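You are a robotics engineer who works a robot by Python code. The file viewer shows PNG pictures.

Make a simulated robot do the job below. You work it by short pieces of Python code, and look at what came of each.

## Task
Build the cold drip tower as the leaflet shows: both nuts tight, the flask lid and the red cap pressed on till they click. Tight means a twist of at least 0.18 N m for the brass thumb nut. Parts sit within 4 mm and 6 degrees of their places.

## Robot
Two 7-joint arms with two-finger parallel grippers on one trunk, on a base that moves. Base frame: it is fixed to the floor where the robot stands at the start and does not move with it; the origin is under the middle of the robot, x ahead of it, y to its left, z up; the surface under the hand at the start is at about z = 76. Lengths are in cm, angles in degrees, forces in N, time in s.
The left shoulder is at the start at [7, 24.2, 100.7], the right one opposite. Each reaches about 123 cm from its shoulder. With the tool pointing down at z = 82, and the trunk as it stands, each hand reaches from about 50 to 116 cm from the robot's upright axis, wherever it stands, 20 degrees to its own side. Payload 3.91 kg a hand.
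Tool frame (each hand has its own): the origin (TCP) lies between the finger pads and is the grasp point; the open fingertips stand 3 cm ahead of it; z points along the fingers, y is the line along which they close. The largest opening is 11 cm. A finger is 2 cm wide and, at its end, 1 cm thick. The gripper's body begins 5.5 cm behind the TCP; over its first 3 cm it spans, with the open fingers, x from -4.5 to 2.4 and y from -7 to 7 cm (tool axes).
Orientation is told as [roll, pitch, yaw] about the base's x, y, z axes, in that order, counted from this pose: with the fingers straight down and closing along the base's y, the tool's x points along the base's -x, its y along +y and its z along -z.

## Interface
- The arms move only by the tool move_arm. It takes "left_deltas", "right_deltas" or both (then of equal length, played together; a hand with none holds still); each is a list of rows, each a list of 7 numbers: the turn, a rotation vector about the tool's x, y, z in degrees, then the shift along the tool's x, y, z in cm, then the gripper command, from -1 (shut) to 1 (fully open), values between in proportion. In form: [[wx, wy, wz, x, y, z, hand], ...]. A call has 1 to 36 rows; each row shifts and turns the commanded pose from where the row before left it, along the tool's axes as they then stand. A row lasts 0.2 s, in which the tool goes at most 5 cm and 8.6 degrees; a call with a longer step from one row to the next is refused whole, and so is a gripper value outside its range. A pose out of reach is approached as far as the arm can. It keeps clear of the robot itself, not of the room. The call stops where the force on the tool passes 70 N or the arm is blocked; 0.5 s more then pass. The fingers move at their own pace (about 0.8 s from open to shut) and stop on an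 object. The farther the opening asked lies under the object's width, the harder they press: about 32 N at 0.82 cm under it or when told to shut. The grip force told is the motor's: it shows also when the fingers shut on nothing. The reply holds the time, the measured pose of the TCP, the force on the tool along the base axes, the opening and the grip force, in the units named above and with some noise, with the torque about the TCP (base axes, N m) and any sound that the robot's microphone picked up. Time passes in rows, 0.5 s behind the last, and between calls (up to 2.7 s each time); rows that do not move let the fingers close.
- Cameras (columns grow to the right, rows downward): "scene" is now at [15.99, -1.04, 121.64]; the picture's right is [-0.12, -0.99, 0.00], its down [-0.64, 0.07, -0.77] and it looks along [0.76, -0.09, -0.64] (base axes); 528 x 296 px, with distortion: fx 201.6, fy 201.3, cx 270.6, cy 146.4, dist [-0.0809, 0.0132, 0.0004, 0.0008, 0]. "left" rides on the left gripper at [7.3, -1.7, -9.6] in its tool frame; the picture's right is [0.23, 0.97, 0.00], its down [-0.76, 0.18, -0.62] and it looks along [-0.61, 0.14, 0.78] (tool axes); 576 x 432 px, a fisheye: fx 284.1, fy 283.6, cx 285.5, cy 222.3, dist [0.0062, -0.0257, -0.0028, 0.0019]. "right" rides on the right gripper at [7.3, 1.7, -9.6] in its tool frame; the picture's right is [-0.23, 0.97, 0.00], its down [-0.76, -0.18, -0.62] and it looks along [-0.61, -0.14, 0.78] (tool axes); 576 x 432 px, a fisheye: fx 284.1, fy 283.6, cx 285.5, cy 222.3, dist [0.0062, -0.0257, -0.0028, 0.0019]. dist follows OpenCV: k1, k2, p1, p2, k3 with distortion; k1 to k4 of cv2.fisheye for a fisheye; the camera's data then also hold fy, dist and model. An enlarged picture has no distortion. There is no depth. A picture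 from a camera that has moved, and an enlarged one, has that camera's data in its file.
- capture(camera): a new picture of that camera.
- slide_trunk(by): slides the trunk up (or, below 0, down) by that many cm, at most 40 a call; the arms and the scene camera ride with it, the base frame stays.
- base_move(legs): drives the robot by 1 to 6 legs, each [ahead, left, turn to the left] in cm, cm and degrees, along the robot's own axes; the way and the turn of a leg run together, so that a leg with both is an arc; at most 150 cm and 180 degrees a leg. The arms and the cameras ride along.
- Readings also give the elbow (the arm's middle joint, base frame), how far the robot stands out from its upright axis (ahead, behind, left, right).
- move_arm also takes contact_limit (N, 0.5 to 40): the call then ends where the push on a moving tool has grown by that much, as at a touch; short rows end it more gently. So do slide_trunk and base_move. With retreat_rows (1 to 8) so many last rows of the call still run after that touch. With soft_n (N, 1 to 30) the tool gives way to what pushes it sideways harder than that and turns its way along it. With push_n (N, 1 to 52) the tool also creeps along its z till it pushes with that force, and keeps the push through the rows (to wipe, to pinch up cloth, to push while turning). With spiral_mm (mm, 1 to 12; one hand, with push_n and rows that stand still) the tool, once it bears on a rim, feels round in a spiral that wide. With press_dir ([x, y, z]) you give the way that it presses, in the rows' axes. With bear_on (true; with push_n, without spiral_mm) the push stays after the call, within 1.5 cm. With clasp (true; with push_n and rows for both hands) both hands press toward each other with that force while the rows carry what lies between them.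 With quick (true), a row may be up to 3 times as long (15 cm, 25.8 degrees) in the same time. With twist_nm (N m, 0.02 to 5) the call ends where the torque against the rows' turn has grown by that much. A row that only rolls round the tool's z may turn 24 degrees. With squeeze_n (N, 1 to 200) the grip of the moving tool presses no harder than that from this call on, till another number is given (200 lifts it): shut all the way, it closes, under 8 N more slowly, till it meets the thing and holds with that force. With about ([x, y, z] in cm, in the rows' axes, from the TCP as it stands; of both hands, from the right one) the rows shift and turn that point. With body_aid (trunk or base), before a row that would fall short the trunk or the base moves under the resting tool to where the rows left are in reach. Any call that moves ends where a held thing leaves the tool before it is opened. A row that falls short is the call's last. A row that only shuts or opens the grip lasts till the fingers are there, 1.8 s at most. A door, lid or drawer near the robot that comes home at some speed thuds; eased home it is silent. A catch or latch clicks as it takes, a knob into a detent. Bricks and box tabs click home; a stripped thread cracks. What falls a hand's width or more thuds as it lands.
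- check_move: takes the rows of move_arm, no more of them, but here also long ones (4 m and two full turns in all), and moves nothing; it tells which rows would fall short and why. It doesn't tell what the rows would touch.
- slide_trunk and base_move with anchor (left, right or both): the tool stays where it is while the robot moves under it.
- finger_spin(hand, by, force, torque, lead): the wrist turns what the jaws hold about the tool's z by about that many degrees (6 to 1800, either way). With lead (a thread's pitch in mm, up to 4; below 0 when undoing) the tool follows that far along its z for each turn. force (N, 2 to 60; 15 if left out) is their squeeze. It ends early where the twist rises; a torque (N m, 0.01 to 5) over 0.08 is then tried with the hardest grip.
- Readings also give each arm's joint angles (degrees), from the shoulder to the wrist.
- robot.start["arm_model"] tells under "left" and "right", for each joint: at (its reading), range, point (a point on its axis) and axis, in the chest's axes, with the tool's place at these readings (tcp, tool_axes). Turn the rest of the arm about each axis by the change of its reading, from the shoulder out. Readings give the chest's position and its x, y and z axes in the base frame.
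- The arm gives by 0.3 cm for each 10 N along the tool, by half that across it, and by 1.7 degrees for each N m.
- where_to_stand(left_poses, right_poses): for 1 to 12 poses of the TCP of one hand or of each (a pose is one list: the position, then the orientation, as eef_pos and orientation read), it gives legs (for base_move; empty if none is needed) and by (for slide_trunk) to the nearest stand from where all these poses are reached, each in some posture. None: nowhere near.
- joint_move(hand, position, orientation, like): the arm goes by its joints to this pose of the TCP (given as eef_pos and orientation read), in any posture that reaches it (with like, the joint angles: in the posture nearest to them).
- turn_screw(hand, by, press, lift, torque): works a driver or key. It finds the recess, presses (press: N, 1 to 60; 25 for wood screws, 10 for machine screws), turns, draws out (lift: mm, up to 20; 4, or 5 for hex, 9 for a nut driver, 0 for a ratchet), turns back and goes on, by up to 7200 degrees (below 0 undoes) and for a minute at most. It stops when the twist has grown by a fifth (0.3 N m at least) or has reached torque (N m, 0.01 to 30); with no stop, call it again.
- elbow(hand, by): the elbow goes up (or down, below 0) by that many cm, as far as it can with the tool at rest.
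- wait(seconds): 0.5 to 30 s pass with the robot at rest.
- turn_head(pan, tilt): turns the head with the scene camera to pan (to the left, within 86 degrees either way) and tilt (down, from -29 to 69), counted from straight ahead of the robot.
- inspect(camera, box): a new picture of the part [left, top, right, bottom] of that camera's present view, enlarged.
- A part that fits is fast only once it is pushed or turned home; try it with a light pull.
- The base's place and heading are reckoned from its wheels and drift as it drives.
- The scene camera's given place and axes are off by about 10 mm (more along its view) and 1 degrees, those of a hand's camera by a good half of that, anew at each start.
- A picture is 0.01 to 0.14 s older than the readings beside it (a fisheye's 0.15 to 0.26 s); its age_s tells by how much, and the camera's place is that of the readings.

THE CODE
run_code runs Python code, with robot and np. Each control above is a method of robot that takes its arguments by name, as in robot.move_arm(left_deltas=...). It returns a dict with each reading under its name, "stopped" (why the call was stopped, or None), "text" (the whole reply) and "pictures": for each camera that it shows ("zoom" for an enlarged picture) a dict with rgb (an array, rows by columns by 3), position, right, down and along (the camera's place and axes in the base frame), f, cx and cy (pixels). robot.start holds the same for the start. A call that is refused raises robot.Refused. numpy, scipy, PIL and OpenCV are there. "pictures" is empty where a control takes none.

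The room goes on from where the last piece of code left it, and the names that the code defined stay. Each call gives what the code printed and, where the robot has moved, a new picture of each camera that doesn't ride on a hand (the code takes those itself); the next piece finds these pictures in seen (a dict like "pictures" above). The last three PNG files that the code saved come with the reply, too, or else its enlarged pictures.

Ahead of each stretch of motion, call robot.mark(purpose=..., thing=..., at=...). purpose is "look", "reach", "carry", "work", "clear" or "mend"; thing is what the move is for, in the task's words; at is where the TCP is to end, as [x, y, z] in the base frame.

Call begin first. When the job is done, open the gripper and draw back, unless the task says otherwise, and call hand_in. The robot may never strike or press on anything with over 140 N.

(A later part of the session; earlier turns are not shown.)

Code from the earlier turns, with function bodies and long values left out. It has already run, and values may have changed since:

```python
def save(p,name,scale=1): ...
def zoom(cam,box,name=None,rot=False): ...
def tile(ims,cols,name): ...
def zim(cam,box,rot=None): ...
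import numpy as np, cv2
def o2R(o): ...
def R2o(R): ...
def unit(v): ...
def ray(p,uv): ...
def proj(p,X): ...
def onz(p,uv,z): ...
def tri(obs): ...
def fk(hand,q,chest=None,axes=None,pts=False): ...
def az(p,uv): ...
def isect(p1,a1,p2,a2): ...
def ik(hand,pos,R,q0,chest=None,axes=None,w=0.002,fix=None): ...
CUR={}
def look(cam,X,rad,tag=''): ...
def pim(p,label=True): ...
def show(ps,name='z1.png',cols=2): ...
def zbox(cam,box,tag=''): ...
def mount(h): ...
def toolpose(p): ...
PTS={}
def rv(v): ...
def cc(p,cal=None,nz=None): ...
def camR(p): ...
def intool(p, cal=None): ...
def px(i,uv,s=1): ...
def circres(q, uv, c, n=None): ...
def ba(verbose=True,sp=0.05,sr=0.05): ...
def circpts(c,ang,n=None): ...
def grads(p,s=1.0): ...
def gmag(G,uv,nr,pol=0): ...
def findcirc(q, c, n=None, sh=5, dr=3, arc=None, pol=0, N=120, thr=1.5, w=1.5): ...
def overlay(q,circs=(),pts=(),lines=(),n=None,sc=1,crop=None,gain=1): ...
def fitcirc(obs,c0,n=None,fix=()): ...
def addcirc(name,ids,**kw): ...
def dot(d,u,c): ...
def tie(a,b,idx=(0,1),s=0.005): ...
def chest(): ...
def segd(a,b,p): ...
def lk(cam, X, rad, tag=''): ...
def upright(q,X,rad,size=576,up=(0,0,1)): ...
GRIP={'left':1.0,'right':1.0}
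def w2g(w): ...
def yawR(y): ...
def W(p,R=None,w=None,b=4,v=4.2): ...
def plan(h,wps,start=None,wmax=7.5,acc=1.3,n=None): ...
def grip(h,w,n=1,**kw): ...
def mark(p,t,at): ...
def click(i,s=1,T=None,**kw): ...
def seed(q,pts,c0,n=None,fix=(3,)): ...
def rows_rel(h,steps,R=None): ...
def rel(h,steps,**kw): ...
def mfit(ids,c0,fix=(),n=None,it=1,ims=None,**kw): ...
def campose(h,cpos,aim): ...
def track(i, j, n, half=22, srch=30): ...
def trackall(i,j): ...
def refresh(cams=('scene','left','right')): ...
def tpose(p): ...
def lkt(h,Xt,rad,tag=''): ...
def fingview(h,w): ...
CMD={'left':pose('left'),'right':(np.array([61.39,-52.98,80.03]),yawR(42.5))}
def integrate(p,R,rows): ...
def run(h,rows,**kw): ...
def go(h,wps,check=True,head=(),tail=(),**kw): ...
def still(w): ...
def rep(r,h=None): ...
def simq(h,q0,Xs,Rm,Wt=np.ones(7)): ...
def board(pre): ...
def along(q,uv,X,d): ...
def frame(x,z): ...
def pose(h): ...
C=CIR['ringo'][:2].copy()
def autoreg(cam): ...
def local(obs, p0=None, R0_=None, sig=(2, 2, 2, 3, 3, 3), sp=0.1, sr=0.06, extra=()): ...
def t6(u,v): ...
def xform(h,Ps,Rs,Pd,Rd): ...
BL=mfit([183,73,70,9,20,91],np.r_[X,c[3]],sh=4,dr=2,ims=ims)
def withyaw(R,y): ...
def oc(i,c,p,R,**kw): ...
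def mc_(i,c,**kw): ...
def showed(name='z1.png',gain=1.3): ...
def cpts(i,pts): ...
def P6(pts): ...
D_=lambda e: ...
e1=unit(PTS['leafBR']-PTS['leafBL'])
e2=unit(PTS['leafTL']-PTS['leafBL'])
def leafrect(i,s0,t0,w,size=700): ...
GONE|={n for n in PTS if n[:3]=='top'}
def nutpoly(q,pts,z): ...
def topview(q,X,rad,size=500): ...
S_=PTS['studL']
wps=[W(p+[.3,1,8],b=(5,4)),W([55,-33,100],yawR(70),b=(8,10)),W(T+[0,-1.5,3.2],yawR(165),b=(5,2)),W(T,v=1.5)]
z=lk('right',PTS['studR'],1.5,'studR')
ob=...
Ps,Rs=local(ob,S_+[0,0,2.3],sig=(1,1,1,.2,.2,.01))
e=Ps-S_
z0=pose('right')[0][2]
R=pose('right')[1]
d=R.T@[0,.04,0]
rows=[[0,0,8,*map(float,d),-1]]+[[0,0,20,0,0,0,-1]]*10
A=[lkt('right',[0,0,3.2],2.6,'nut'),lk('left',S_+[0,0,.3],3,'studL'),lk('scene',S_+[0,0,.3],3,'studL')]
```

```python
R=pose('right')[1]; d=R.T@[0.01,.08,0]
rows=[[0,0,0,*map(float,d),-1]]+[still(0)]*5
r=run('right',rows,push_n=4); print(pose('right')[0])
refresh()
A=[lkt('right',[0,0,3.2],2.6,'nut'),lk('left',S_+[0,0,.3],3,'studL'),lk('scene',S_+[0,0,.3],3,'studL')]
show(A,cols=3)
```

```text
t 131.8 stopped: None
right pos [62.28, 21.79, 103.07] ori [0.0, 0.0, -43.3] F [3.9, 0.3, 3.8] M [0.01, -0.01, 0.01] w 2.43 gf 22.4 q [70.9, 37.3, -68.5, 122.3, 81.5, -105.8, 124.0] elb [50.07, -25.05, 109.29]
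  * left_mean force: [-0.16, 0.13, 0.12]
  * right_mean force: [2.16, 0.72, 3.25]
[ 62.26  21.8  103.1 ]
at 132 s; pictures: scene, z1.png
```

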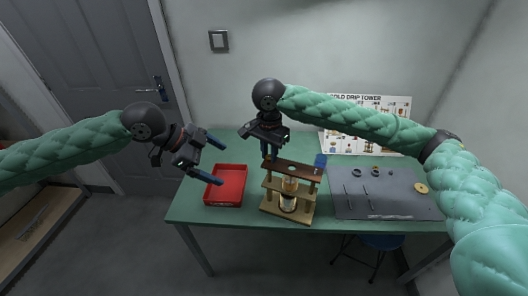

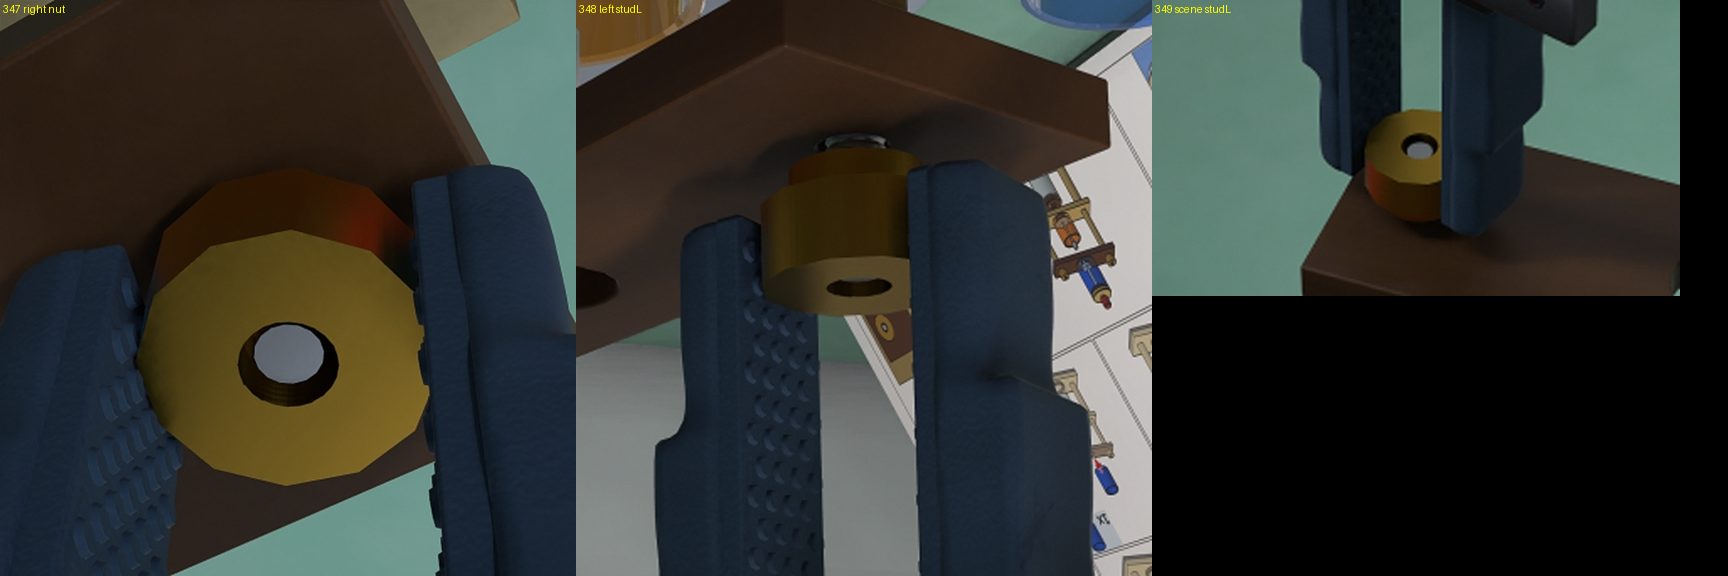

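```python
r=robot.finger_spin(hand='right',by=1300,force=15,torque=0.28,lead=1.25); rep(r,'right'); CMD['right']=pose('right'); print(CMD['right'][0])
refresh()
A=[lkt('right',[0,0,3.2],2.6,'nut'),lk('left',S_+[0,0,.3],3,'studL'),lk('scene',S_+[0,0,.3],3,'studL')]
show(A,cols=3)
```

```text
t 182.4 stopped: the twist at the wrist rose to the torque asked for
right pos [62.19, 22.01, 102.67] ori [-0.2, 0.3, -36.7] F [-0.7, -0.1, -0.5] M [0.04, 0.0, -0.02] w 3.85 gf 0.0 q [61.5, 33.5, -58.3, 122.1, 76.5, -114.3, 115.6] elb [49.06, -22.29, 102.25]
  * left_mean force: [0.06, -0.01, 0.29]
  * right_mean force: [0.01, 0.14, 0.25]
  * fingers rolled: 1071.0
  * strokes: 8
[ 62.2   21.95 102.65]
at 182 s; pictures: scene, z1.png
```

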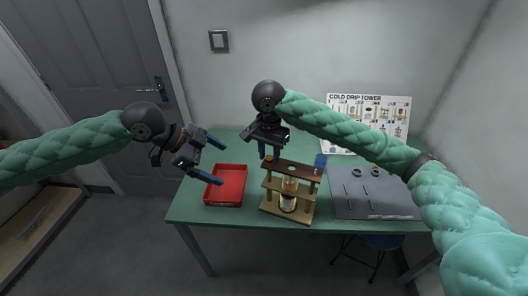

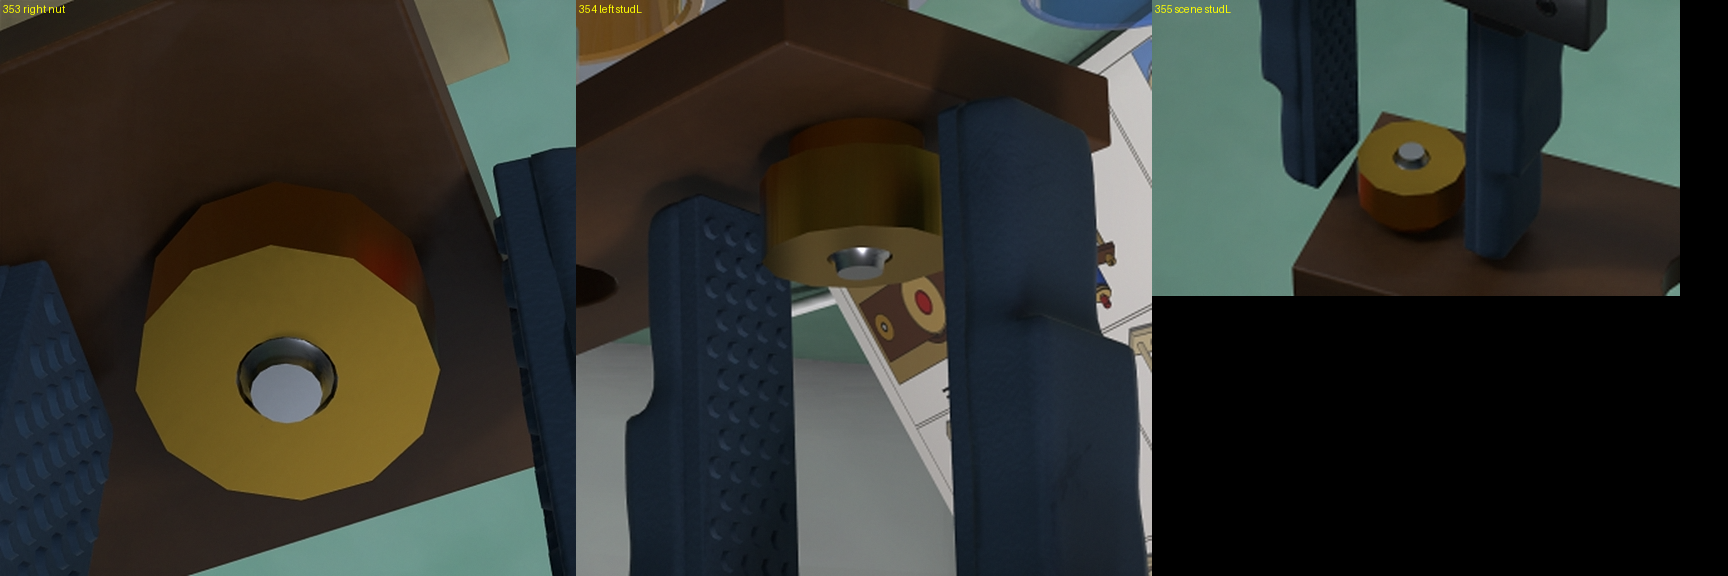

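```python
GRIP['right']=w2g(3.9); p=CMD['right'][0]; n2=PTS['nut2']; tgt=n2+[0,0,2.05]
mark('reach','second brass thumb nut',tgt)
go('right',[W([p[0],p[1],108],b=(2.5,4),v=3.6),W([68,3,105],yawR(-32),4.2,b=(5,9)),W(tgt+[0,.5,9],yawR(-26.1),4.4,b=(7,4)),W(tgt,v=2.0)])
refresh()
A=[lk('right',n2,2,'nut'),lk('scene',n2,3,'nut'),lk('left',PTS['studL']-[0,0,1],3,'studL')]
ims=[]; cn=mfit([intool(A[0])],[0,0,2.0,1.285],fix=(3,),sh=25,dr=3,ims=ims,w=3,arc=(180,130)); ch_=mfit([intool(A[0])],np.r_[cn[:3],.43],fix=(2,),sh=6,dr=2,ims=ims)
show(ims[:1]+A[1:],cols=3)
```

```text
t 188.0 stopped: None
right pos [73.32, -28.97, 80.53] ori [0.1, 0.0, -26.0] F [-0.2, 0.0, 0.2] M [-0.01, 0.02, -0.01] w 4.48 gf 0.0 q [61.3, 69.6, -77.5, 92.8, 79.1, -75.6, 49.4] elb [26.94, -44.32, 113.07]
22 rows; at [ 73.29 -29.02  80.58] [  0.05  -0.   -26.01] err [ 0.22 -0.03  0.07] [ 0.05 -0.03  0.09]
  fit [ 0.14 -0.09  2.18  1.28] [0.92] [76]
  fit [ 0.15 -0.09  2.18  0.44] [0.22] [120]
at 188 s; pictures: scene, z1.png
```

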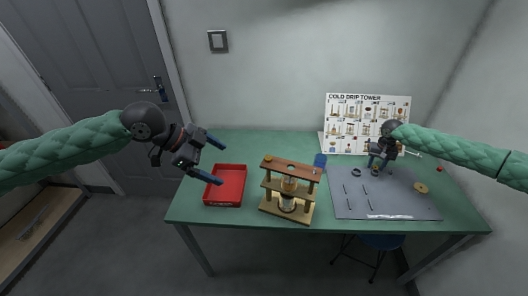

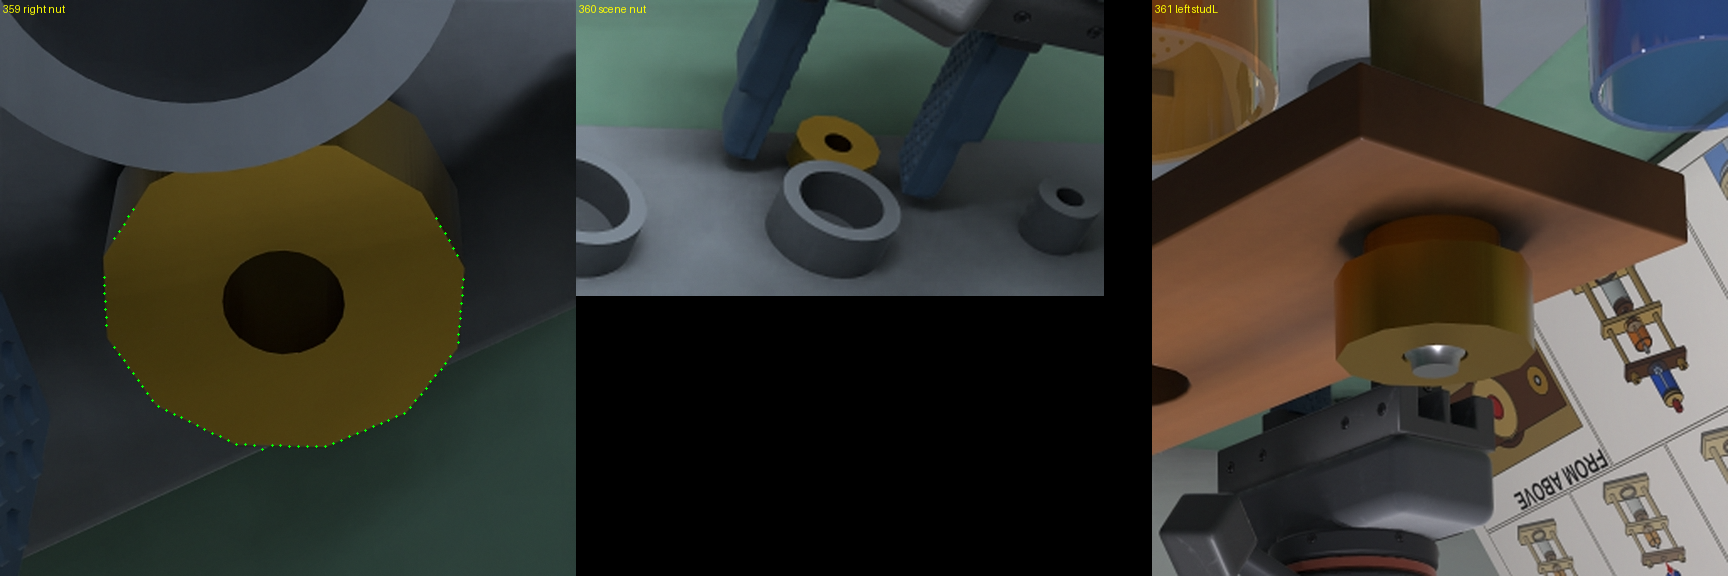

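```python
r=run('right',[[0,0,0,.13,-.09,0.13,w2g(3.8)],still(0)],squeeze_n=25)
GONE.add('nut2')
p=CMD['right'][0]; S_=PTS['studR']; T=S_+[0,0,3.6+0.6]
mark('carry','second brass thumb nut',T-[0,0,2.1])
wps=[W(p+[.25,-.13,5],b=(2,3),v=2.5),W([67,-19,102],yawR(40),b=(8,9)),W(T+[0.3,-1,3.0],yawR(120),b=(5,2)),W(T,v=1.5)]
go('right',wps,tail=[still(0)])
refresh()
A=[lkt('right',[0,0,3.2],2.6,'nut'),lk('left',S_+[0,0,.3],3,'studR'),lk('scene',S_+[0,0,.3],3,'studR'),CUR['right']]
show(A,cols=3)
```

```text
t 189.1 stopped: None
right pos [73.11, -29.07, 80.36] ori [0.1, 0.3, -26.0] F [1.1, 0.0, 0.6] M [0.02, 0.04, 0.0] w 2.51 gf 23.7 q [61.1, 69.7, -77.5, 92.9, 79.3, -75.5, 49.4] elb [26.61, -44.66, 112.8]
t 195.8 stopped: None
right pos [55.38, 8.32, 105.05] ori [0.1, -0.2, 120.0] F [0.2, 0.3, -0.1] M [0.01, -0.02, -0.02] w 2.51 gf 24.0 q [77.0, 56.7, -73.1, 134.1, 88.7, -99.0, -44.1] elb [38.91, -38.7, 116.8]
28 rows; at [ 55.32   8.38 105.08] [  0.06  -0.15 120.07] err [ 0.06 -0.15 -0.12] [0.1  0.13 0.07]
at 196 s; pictures: scene, z1.png
```

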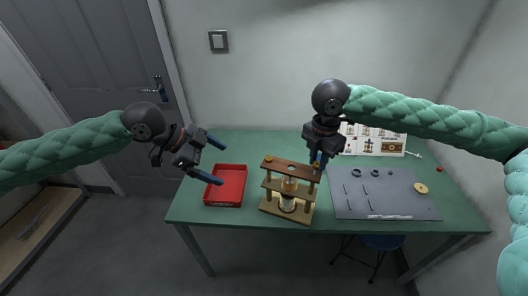

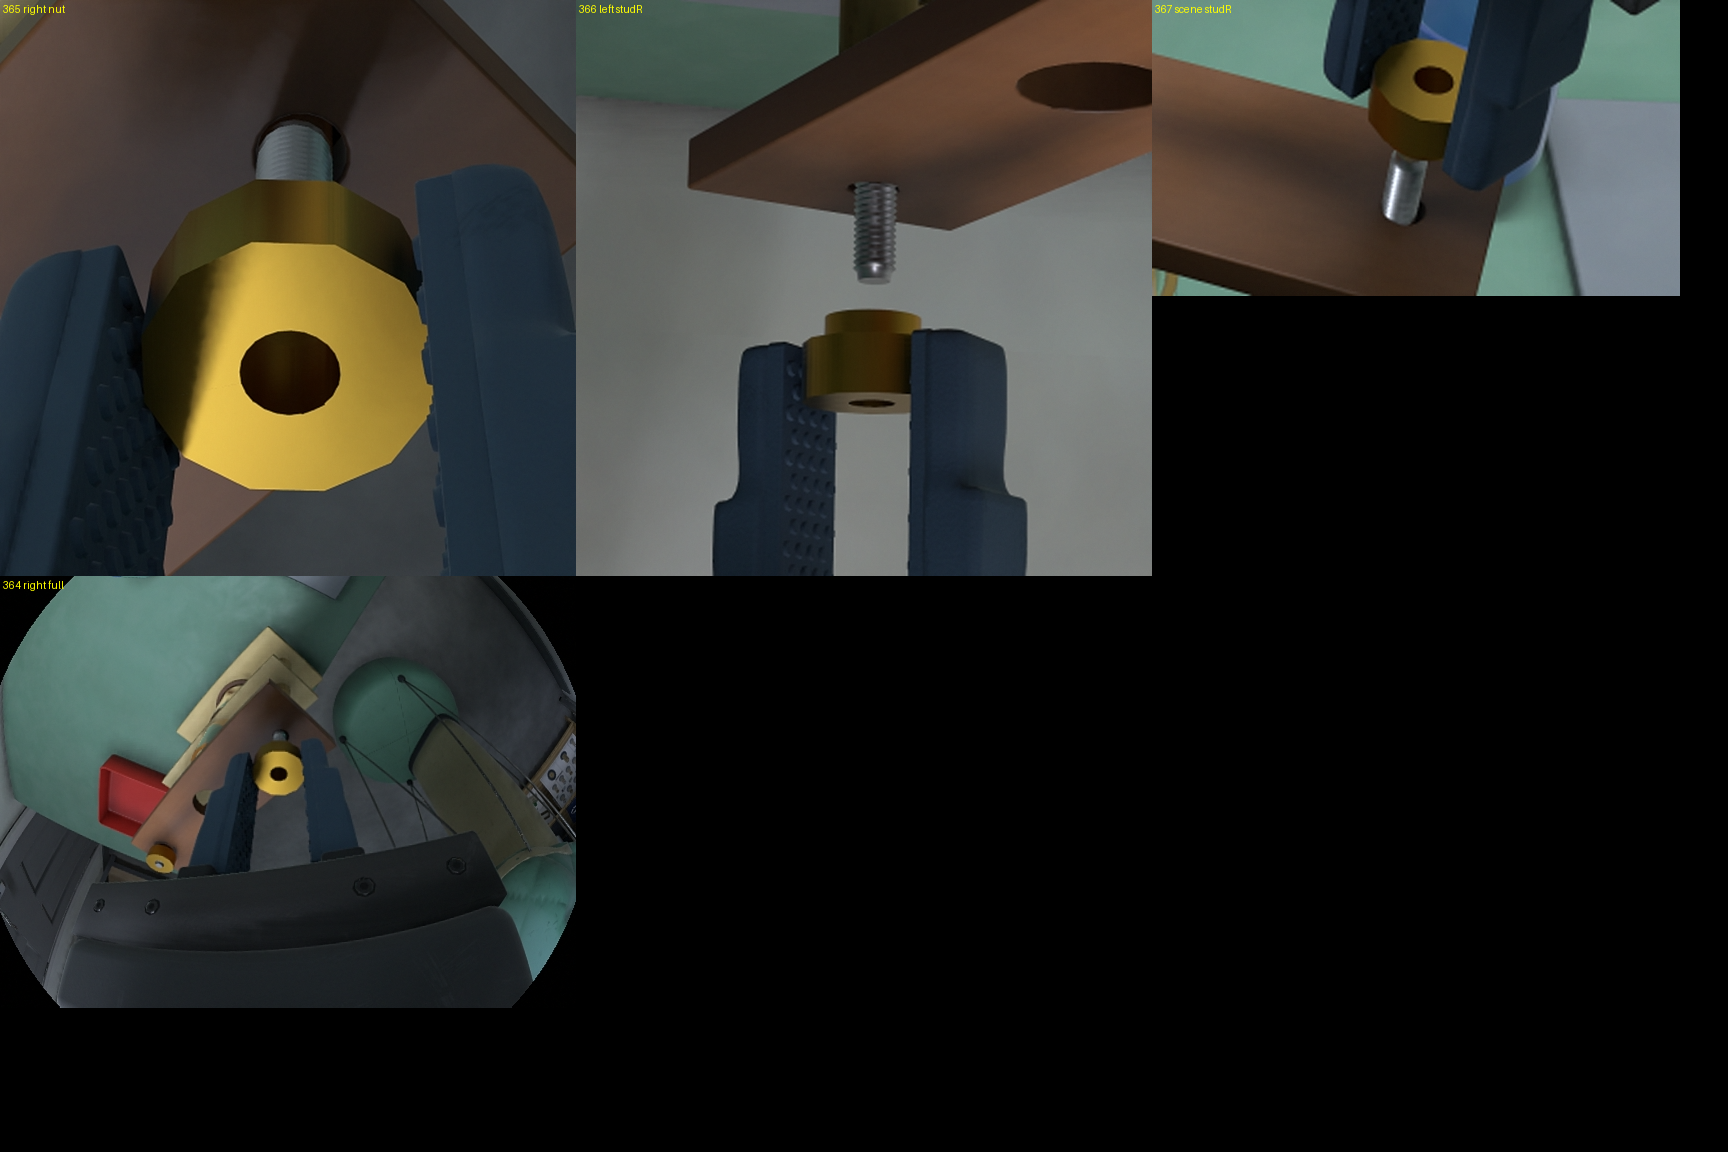

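```python
def lateral(X,obs):
    A_=[];b=[]
    for i,ut,uo in obs:
        q=cc(i); X=np.array(X[:3],float); D=np.linalg.norm((X-q['position'])[:2])
        def azm(u):
            d=ray(q,np.array(u,float).reshape(-1,2)%576); d=d[:,:2]/np.linalg.norm(d[:,:2],axis=1)[:,None]; return unit(d.mean(0))
        a,o=azm(ut),azm(uo); n=np.array([-a[1],a[0]]); w=q['f']/np.linalg.norm(X-q['position']); w=min(w,70)
        A_.append(n*w); b.append(D*(o@n)*w); print('  ',q['cam'],n,round(D*(o@n),3))
    e=np.linalg.lstsq(np.array(A_),np.array(b),rcond=None)[0]; print('  offset',e,'res px',np.array(A_)@e-b); return e
e=lateral(S_,[(365,(294,170),(290,372.5)),(366,(874.5,279),(872,403)),(367,(1403,195),(1433.5,79))])
z0=pose('right')[0][2]
r=rel('right',[([-e[0],-e[1],-.3],2),([0,0,-1.9],12)],contact_limit=6)
print('down',z0-pose('right')[0][2])
refresh()
A=[lkt('right',[0,0,3.2],2.6,'nut'),lk('left',S_+[0,0,.3],3,'studR'),lk('scene',S_+[0,0,.3],3,'studR')]
show(A,cols=3)
```

```text
right [-0.97 -0.25] 0.026
   left [1.   0.02] 0.0
   scene [0.42 0.91] -0.122
  offset [ 0.01 -0.14] res px [0.17 0.2  0.07]
t 198.9 stopped: None
right pos [55.34, 8.65, 103.11] ori [0.0, -0.2, 120.0] F [0.6, -0.2, 3.5] M [-0.05, 0.02, 0.03] w 2.51 gf 24.4 q [75.3, 56.6, -74.1, 134.1, 86.3, -98.0, -44.3] elb [38.87, -38.24, 115.58]
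at [ 55.32   8.62 103.11] [  0.02  -0.12 120.08]
down 1.9690398529127435
at 199 s; pictures: scene, z1.png
```

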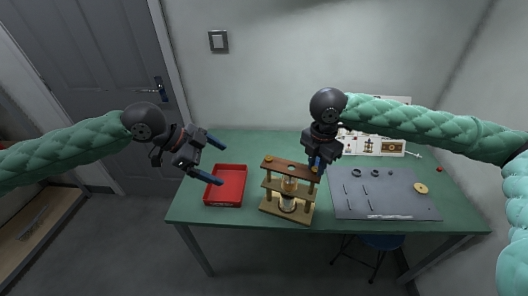

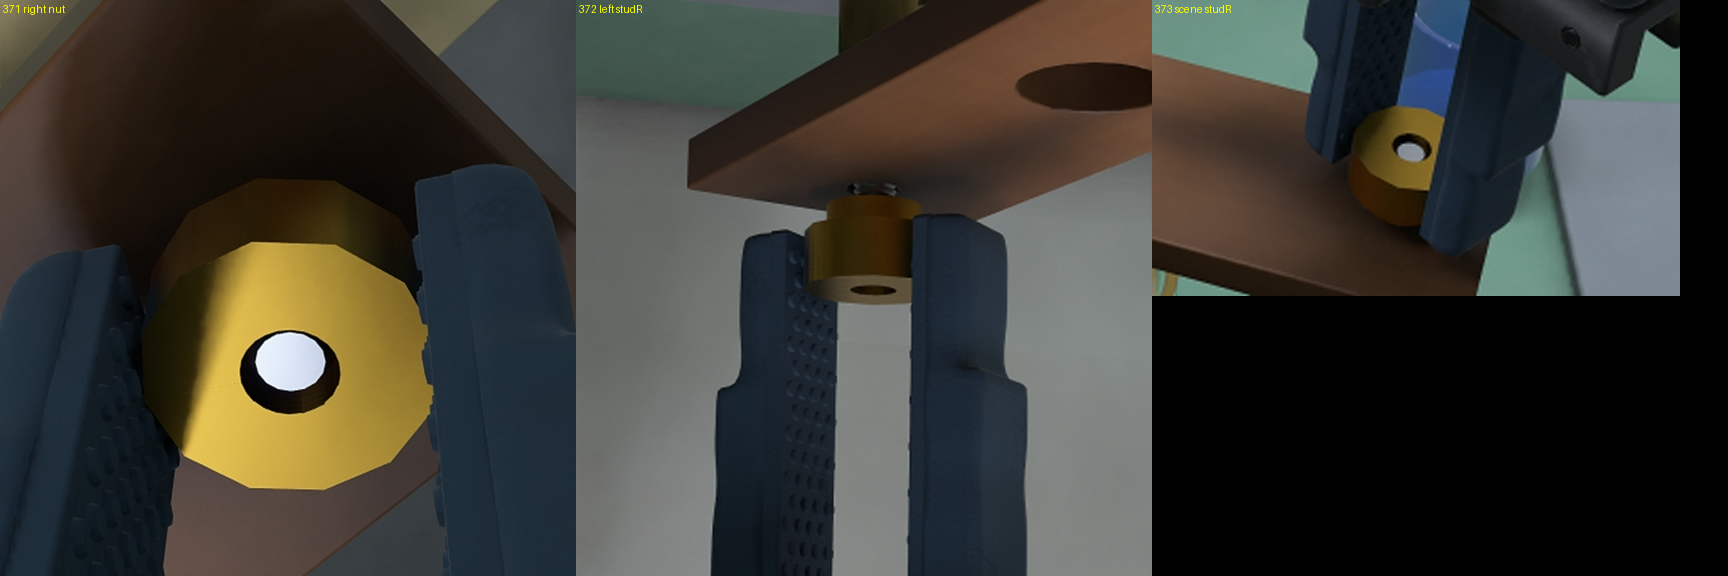

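```python
mark('work','second brass thumb nut',pose('right')[0]-[0,0,.4])
r=robot.finger_spin(hand='right',by=1300,force=15,torque=0.28,lead=1.25); rep(r,'right'); CMD['right']=pose('right'); print(CMD['right'][0])
refresh()
A=[lkt('right',[0,0,3.2],2.6,'nut'),lk('left',S_+[0,0,.3],3,'studR'),lk('scene',S_+[0,0,.3],3,'studR')]
show(A,cols=3)
```

```text
t 252.3 stopped: the twist at the wrist rose to the torque asked for
right pos [55.4, 8.58, 102.57] ori [-0.2, -0.9, 87.2] F [0.2, 0.3, -0.2] M [0.01, 0.01, 0.02] w 3.96 gf 0.1 q [59.0, 52.8, -56.1, 134.2, 81.7, -107.3, -12.8] elb [38.14, -36.73, 106.68]
  * left_mean force: [0.22, 0.11, 0.13]
  * right_mean force: [-0.34, -0.31, 0.54]
  * fingers rolled: 1109.0
  * strokes: 9
[ 55.37   8.58 102.52]
at 252 s; pictures: scene, z1.png
```

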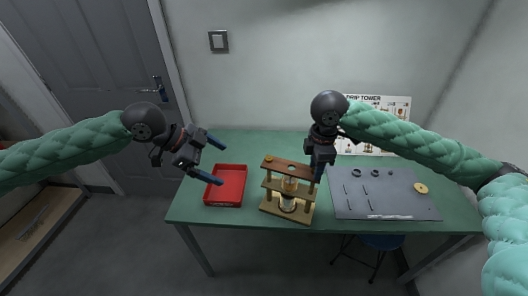

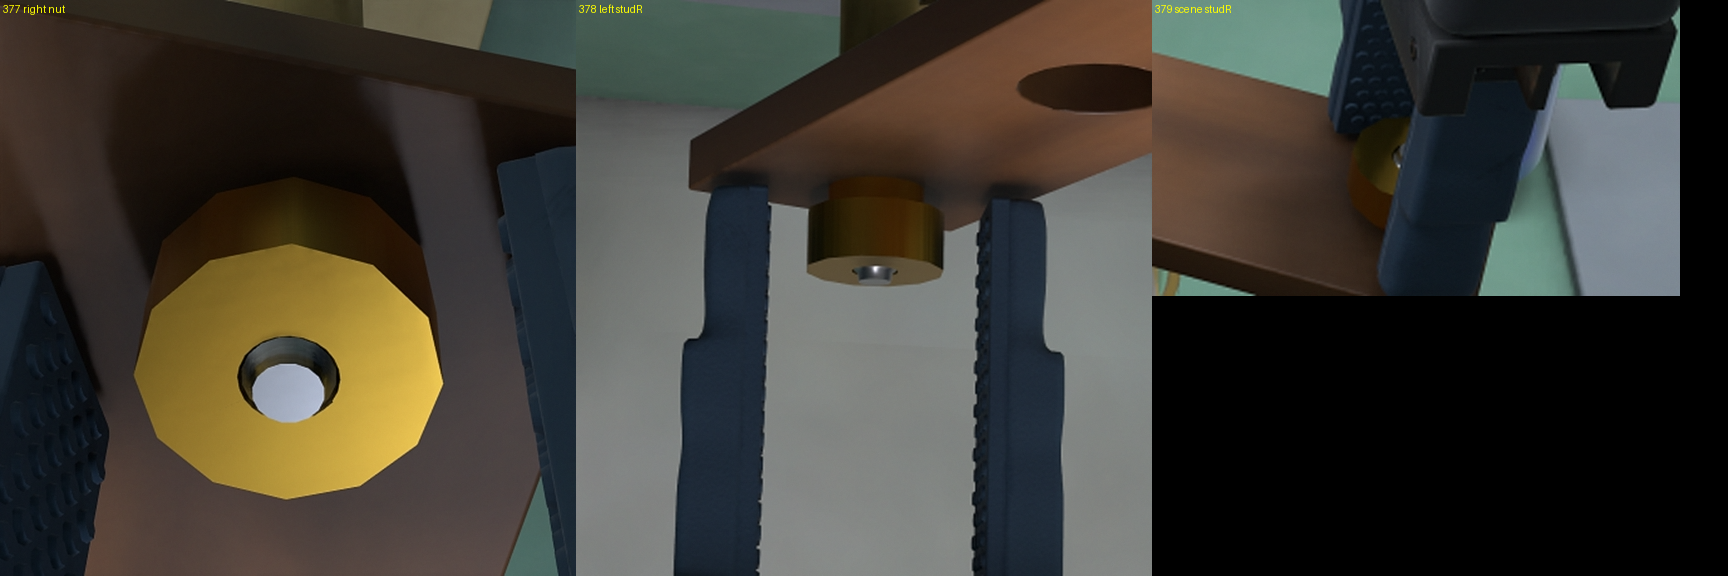

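```python
GRIP['right']=w2g(4.0); p=CMD['right'][0]; tgt=np.r_[BL[:2],BL[2]+0.3]
mark('reach','blue flask',tgt)
go('right',[W([p[0],p[1],107.5],b=(2.5,4),v=3.6),W([69,1.5,105],yawR(55),8,b=(5,6)),W(tgt+[0,0,9],yawR(40),8.6,b=(5,3)),W(tgt,v=2.2)])
refresh()
ims=[]; z=lk('right',BL,3.8,'blue'); pm,Rm_=tpose(CUR['right'])
cf=mfit([intool(z)],np.r_[Rm_.T@(BL[:3]-pm),BL[3]],fix=(3,),sh=16,dr=4,ims=ims)
A=[lk('left',[*C,99.3],3,'hole'),lk('scene',[*C,99.3],3,'hole')]
H2=mfit(A,[*C,99.25,1.31],sh=8,dr=1,ims=ims)
show(ims+[lk('left',[*C,97],8,'top'),lk('scene',[*C,97],8,'top')],cols=3)
```

```text
t 256.1 stopped: None
right pos [76.68, -2.86, 84.63] ori [-0.1, -0.2, 40.0] F [0.5, 0.3, -1.0] M [0.01, 0.02, 0.02] w 8.64 gf 0.1 q [59.6, 52.5, -69.5, 101.4, 71.2, -88.7, 5.5] elb [38.46, -36.03, 106.21]
16 rows; at [76.68 -2.92 84.65] [-0.12 -0.23 40.02] err [-0.07 -0.04  0.04] [ 0.06 -0.26  0.02]
  fit [-0.07 -0.06  0.31  2.88] [0.31] [119]
  fit [58.74 15.16 99.31  1.29] [0.95, 1.56] [120, 116]
at 256 s; pictures: scene, z1.png
```

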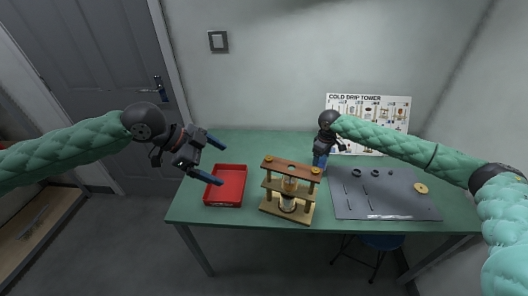

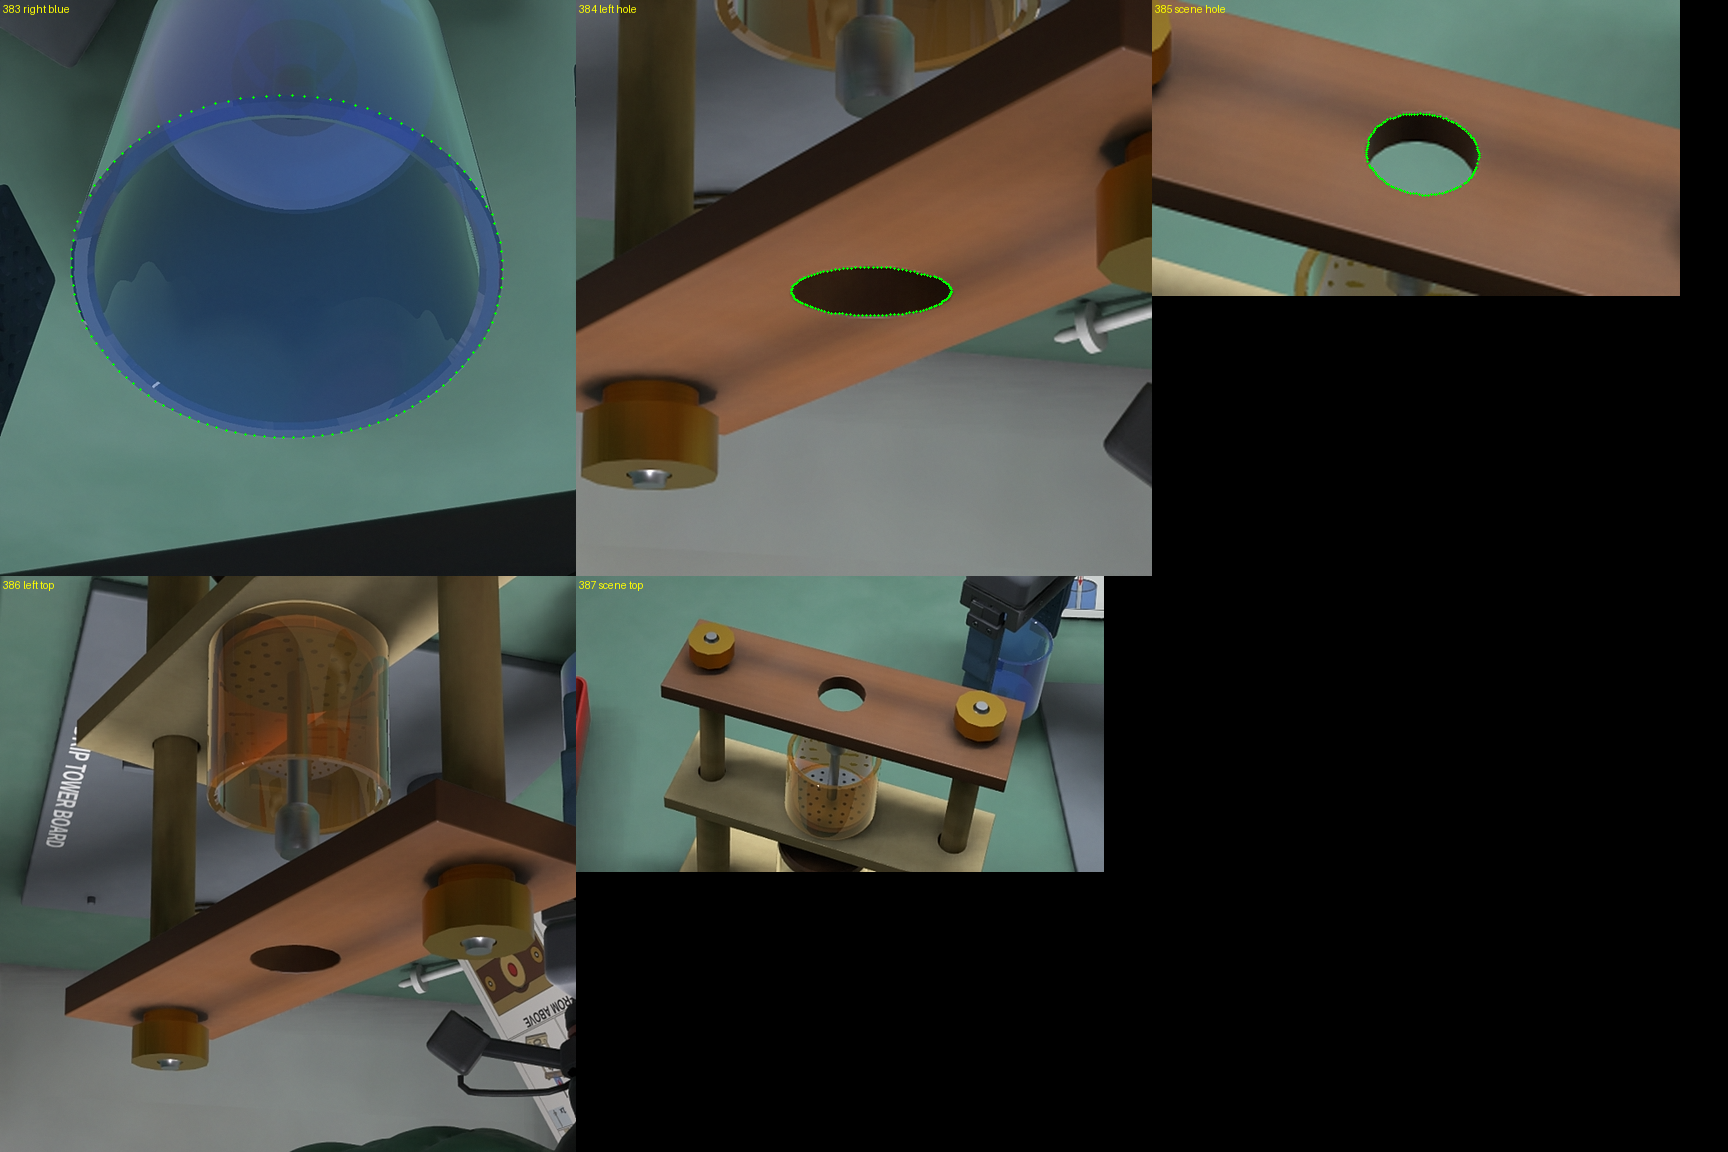

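```python
r=run('right',[[0,0,0,-.05,-.06,0,w2g(7.6)],still(0)],squeeze_n=18)
p=CMD['right'][0]; T=np.r_[H2[:2],H2[2]+8.5+1.3]
mark('carry','blue flask',T-[0,0,3.2])
go('right',[W(p+[0,0,4],b=2,v=2.5),W([72,2,110.5],b=(8,7)),W(T+[0,0,2.6],b=(4,1.5)),W(T,v=1.5)],tail=[still(0)])
refresh()
A=[lk('right',H2+[0,0,1,0],3.6,'hole'),lk('left',H2+[0,0,2.5,0],4,'hole'),lk('scene',H2+[0,0,2.5,0],4,'hole')]
show([overlay(cc(a),gain=1.4) for a in A],cols=3)
```

```text
t 258.0 stopped: None
right pos [76.86, -2.88, 84.7] ori [0.2, -0.2, 40.1] F [0.0, -0.8, 1.3] M [-0.04, -0.01, 0.01] w 5.77 gf 15.9 q [59.7, 52.3, -69.4, 101.0, 71.4, -89.0, 5.3] elb [38.28, -35.84, 106.02]
t 261.6 stopped: None
right pos [58.66, 15.12, 109.1] ori [0.1, -0.2, 40.1] F [0.1, -0.6, -0.4] M [0.04, 0.01, 0.03] w 5.77 gf 15.9 q [82.3, 47.3, -74.3, 128.6, 91.7, -100.9, 40.5] elb [45.78, -32.61, 118.83]
17 rows; at [ 58.69  15.18 109.12] [ 0.09 -0.13 40.03] err [-0.05  0.02  0.01] [ 0.16 -0.04  0.03]
at 262 s; pictures: scene, z1.png
```

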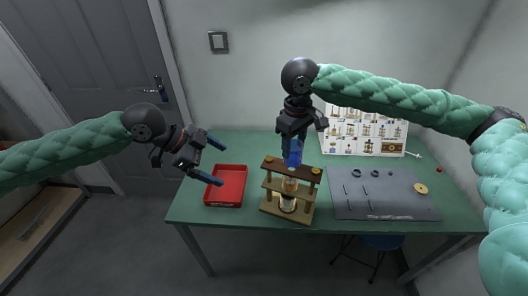

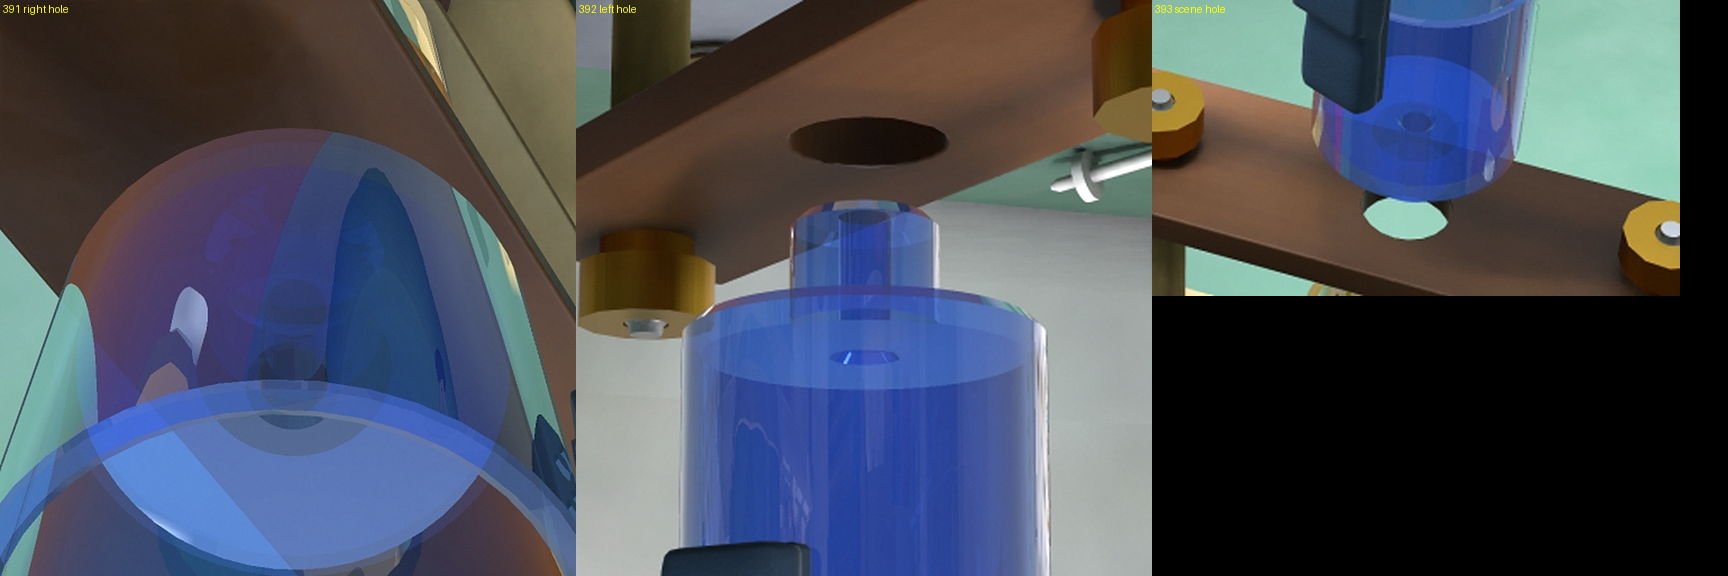

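```python
e=lateral(H2,[(392,(868.5,141),(865,240)),(393,(1407,206),(1417,122))])
assert abs(e).max()<.3
z0=pose('right')[0][2]
r=rel('right',[([-e[0],-e[1],-.9],3),([0,0,-.7],3),([0,0,-1.3],4),([0,0,-.9],6)],contact_limit=6)
print('down',z0-pose('right')[0][2])
refresh()
A=[lk('left',H2+[0,0,.5,0],4,'hole'),lk('scene',H2+[0,0,1.5,0],4,'hole')]
show([overlay(cc(a),gain=1.4) for a in A],cols=3)
```

```text
left [0.99 0.12] -0.057
   scene [0.27 0.96] -0.044
  offset [-0.05 -0.03] res px [0. 0.]
t 265.0 stopped: stopped in row 14 (right hand): the force on the tool changed by as much as was asked; the commanded pose now lies on the row's line, as far along as the tool got
right pos [58.77, 15.18, 106.08] ori [0.1, -0.1, 40.1] F [-0.6, 0.3, 0.6] M [0.04, 0.03, 0.04] w 5.77 gf 16.1 q [80.0, 47.5, -75.6, 128.7, 88.6, -99.4, 40.1] elb [45.77, -32.72, 116.92]
at [ 58.67  15.19 106.11] [ 0.11 -0.07 40.04]
down 3.017555555530066
at 265 s; pictures: scene, z1.png
```

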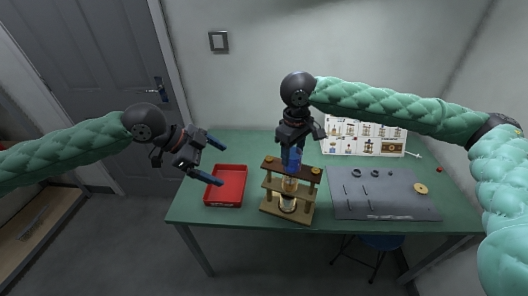

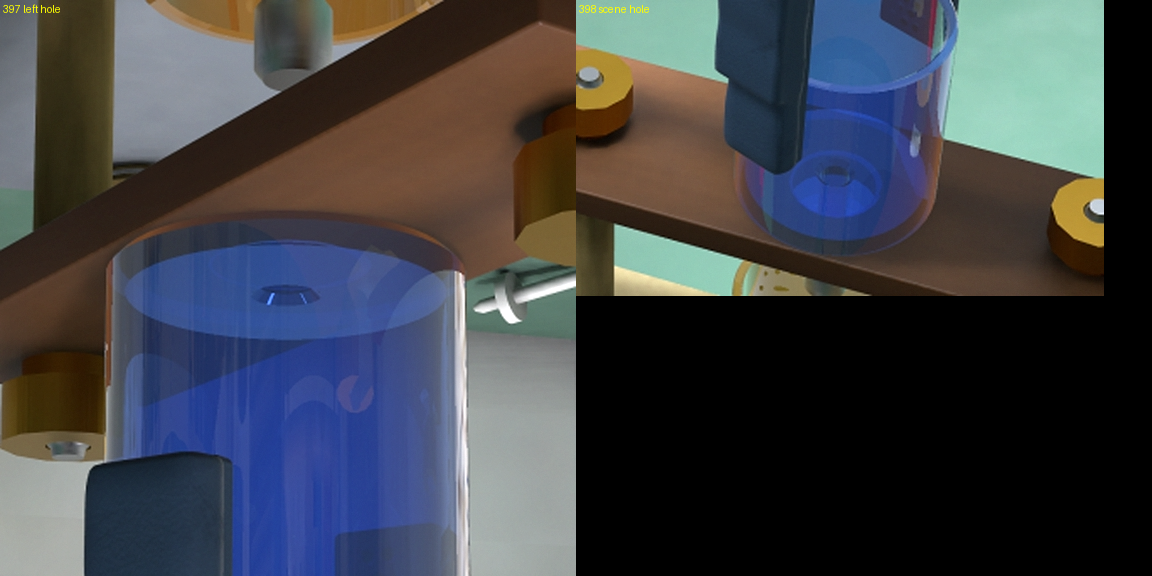

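```python
s=1932/2304
Tp=PTS['rodtip']; E,e=tri([(cc(25),px(25,(872,1302),s)),(cc(39),t6(362,1130)),(cc(96),t6(311,952))]); print(Tp,E,e,np.linalg.norm(E-Tp))
u=unit(E-Tp); print(u,np.degrees(np.arctan2(u[1],u[0])),np.degrees(np.arcsin(u[2])))
def rodc(T,u,L): return [np.r_[T+u*s_,r_] for s_,r_ in [(0,.15),(.5,.35),(1.8,1.3),(2.4,1.3),(5,.35),(L-.3,.35),(L,.2)]]
L_=np.linalg.norm(E-Tp)
show([overlay(cc(i),rodc(Tp,u,L_),n=u) for i in [25,77,161,14,67,284]],cols=3)
print(PTS['leafBR'],e1,e2)
```

```text
[ 77.14 -57.78  77.72] [ 84.92 -51.63  76.52] [0.047, 0.036, 0.019] 9.987291435681165
[ 0.78  0.62 -0.12] 38.319575546001055 -6.928420538725042
[ 80.   -49.55  76.64] [-0.17 -0.98  0.  ] [ 0.5  -0.09  0.86]
at 265 s; pictures: z1.png
```

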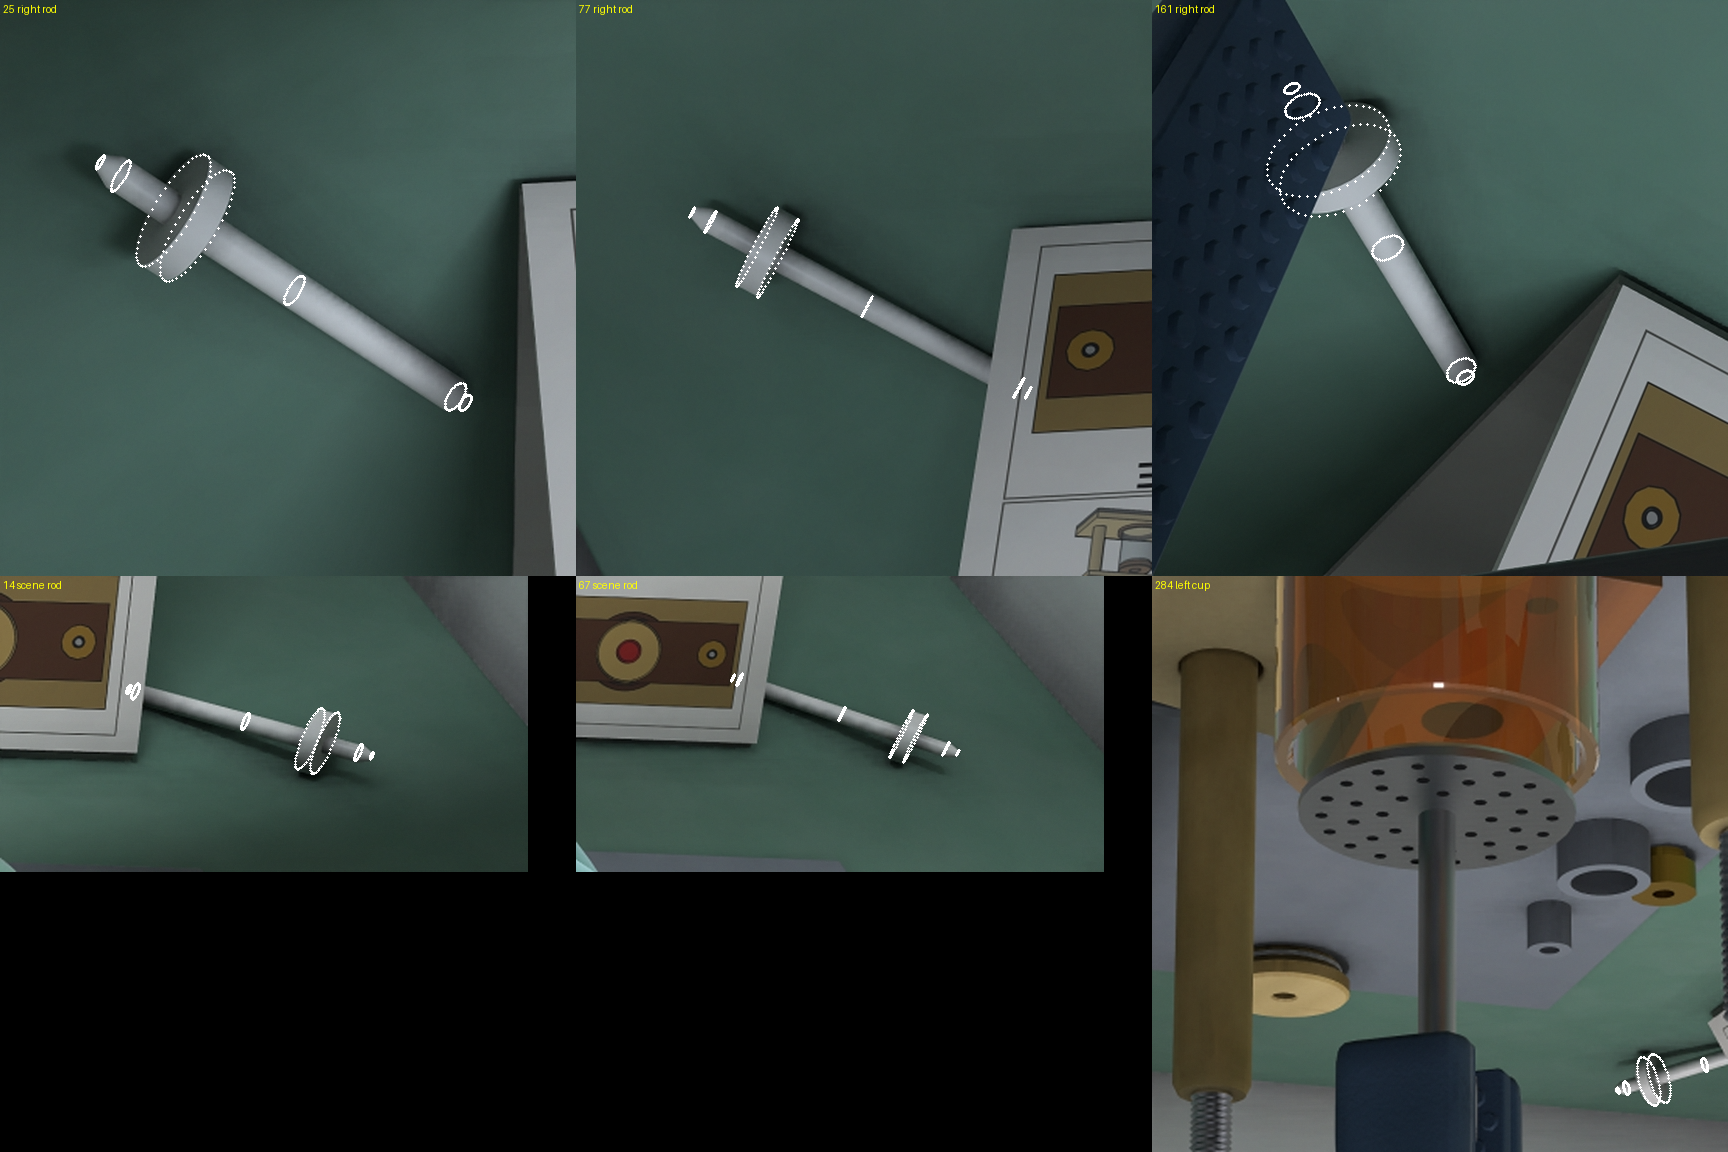

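```python
p,R=pose('right')
mark('clear','blue flask',[p[0],p[1],112])
r=grip('right',7.6)
G=Tp+4.0*u; tgt=G+[0,0,2.4]; yaw=np.degrees(np.arctan2(u[1],u[0]))
mark('reach','white rod',tgt)
go('right',[W([p[0],p[1],113],b=(2.5,4),v=3.6),W([63,0,111],w=6,b=(5,8)),W([76,-50,95],yawR(yaw),3,b=(8,5)),W(tgt+[0,0,7],b=(4,3),v=3),W(tgt,v=1.8)])
refresh()
A=[lk('right',G,5.5,'rod'),lk('scene',G,6,'rod'),lk('left',G,5,'rod'),lk('left',[*C,102.5],4.5,'flask'),lk('scene',[*C,103],5,'flask')]
show([overlay(cc(a),rodc(Tp,u,L_),n=u) for a in A[:3]]+A[3:],cols=3)
```

```text
t 265.5 stopped: None
right pos [58.76, 15.25, 106.03] ori [0.1, 0.2, 40.0] F [-0.5, 1.0, -0.7] M [0.0, 0.0, 0.02] w 7.57 gf 0.0 q [80.0, 47.4, -75.7, 128.7, 88.6, -99.5, 40.1] elb [45.85, -32.53, 117.26]
  * left_mean force: [-0.18, 0.3, -0.12]
  * right_mean force: [-0.08, -0.01, 0.47]
t 272.3 stopped: None
right pos [80.27, -55.32, 79.75] ori [0.0, -0.3, 38.4] F [0.1, 0.1, -0.5] M [-0.04, 0.0, 0.0] w 3.06 gf 0.1 q [64.0, 62.2, -74.9, 51.4, 85.9, -75.6, -50.5] elb [32.9, -41.23, 111.6]
28 rows; at [ 80.28 -55.33  79.75] [-0.07 -0.31 38.42] err [ 0.02 -0.02  0.11] [ 0.13 -0.29  0.1 ]
at 272 s; pictures: scene, z1.png
```

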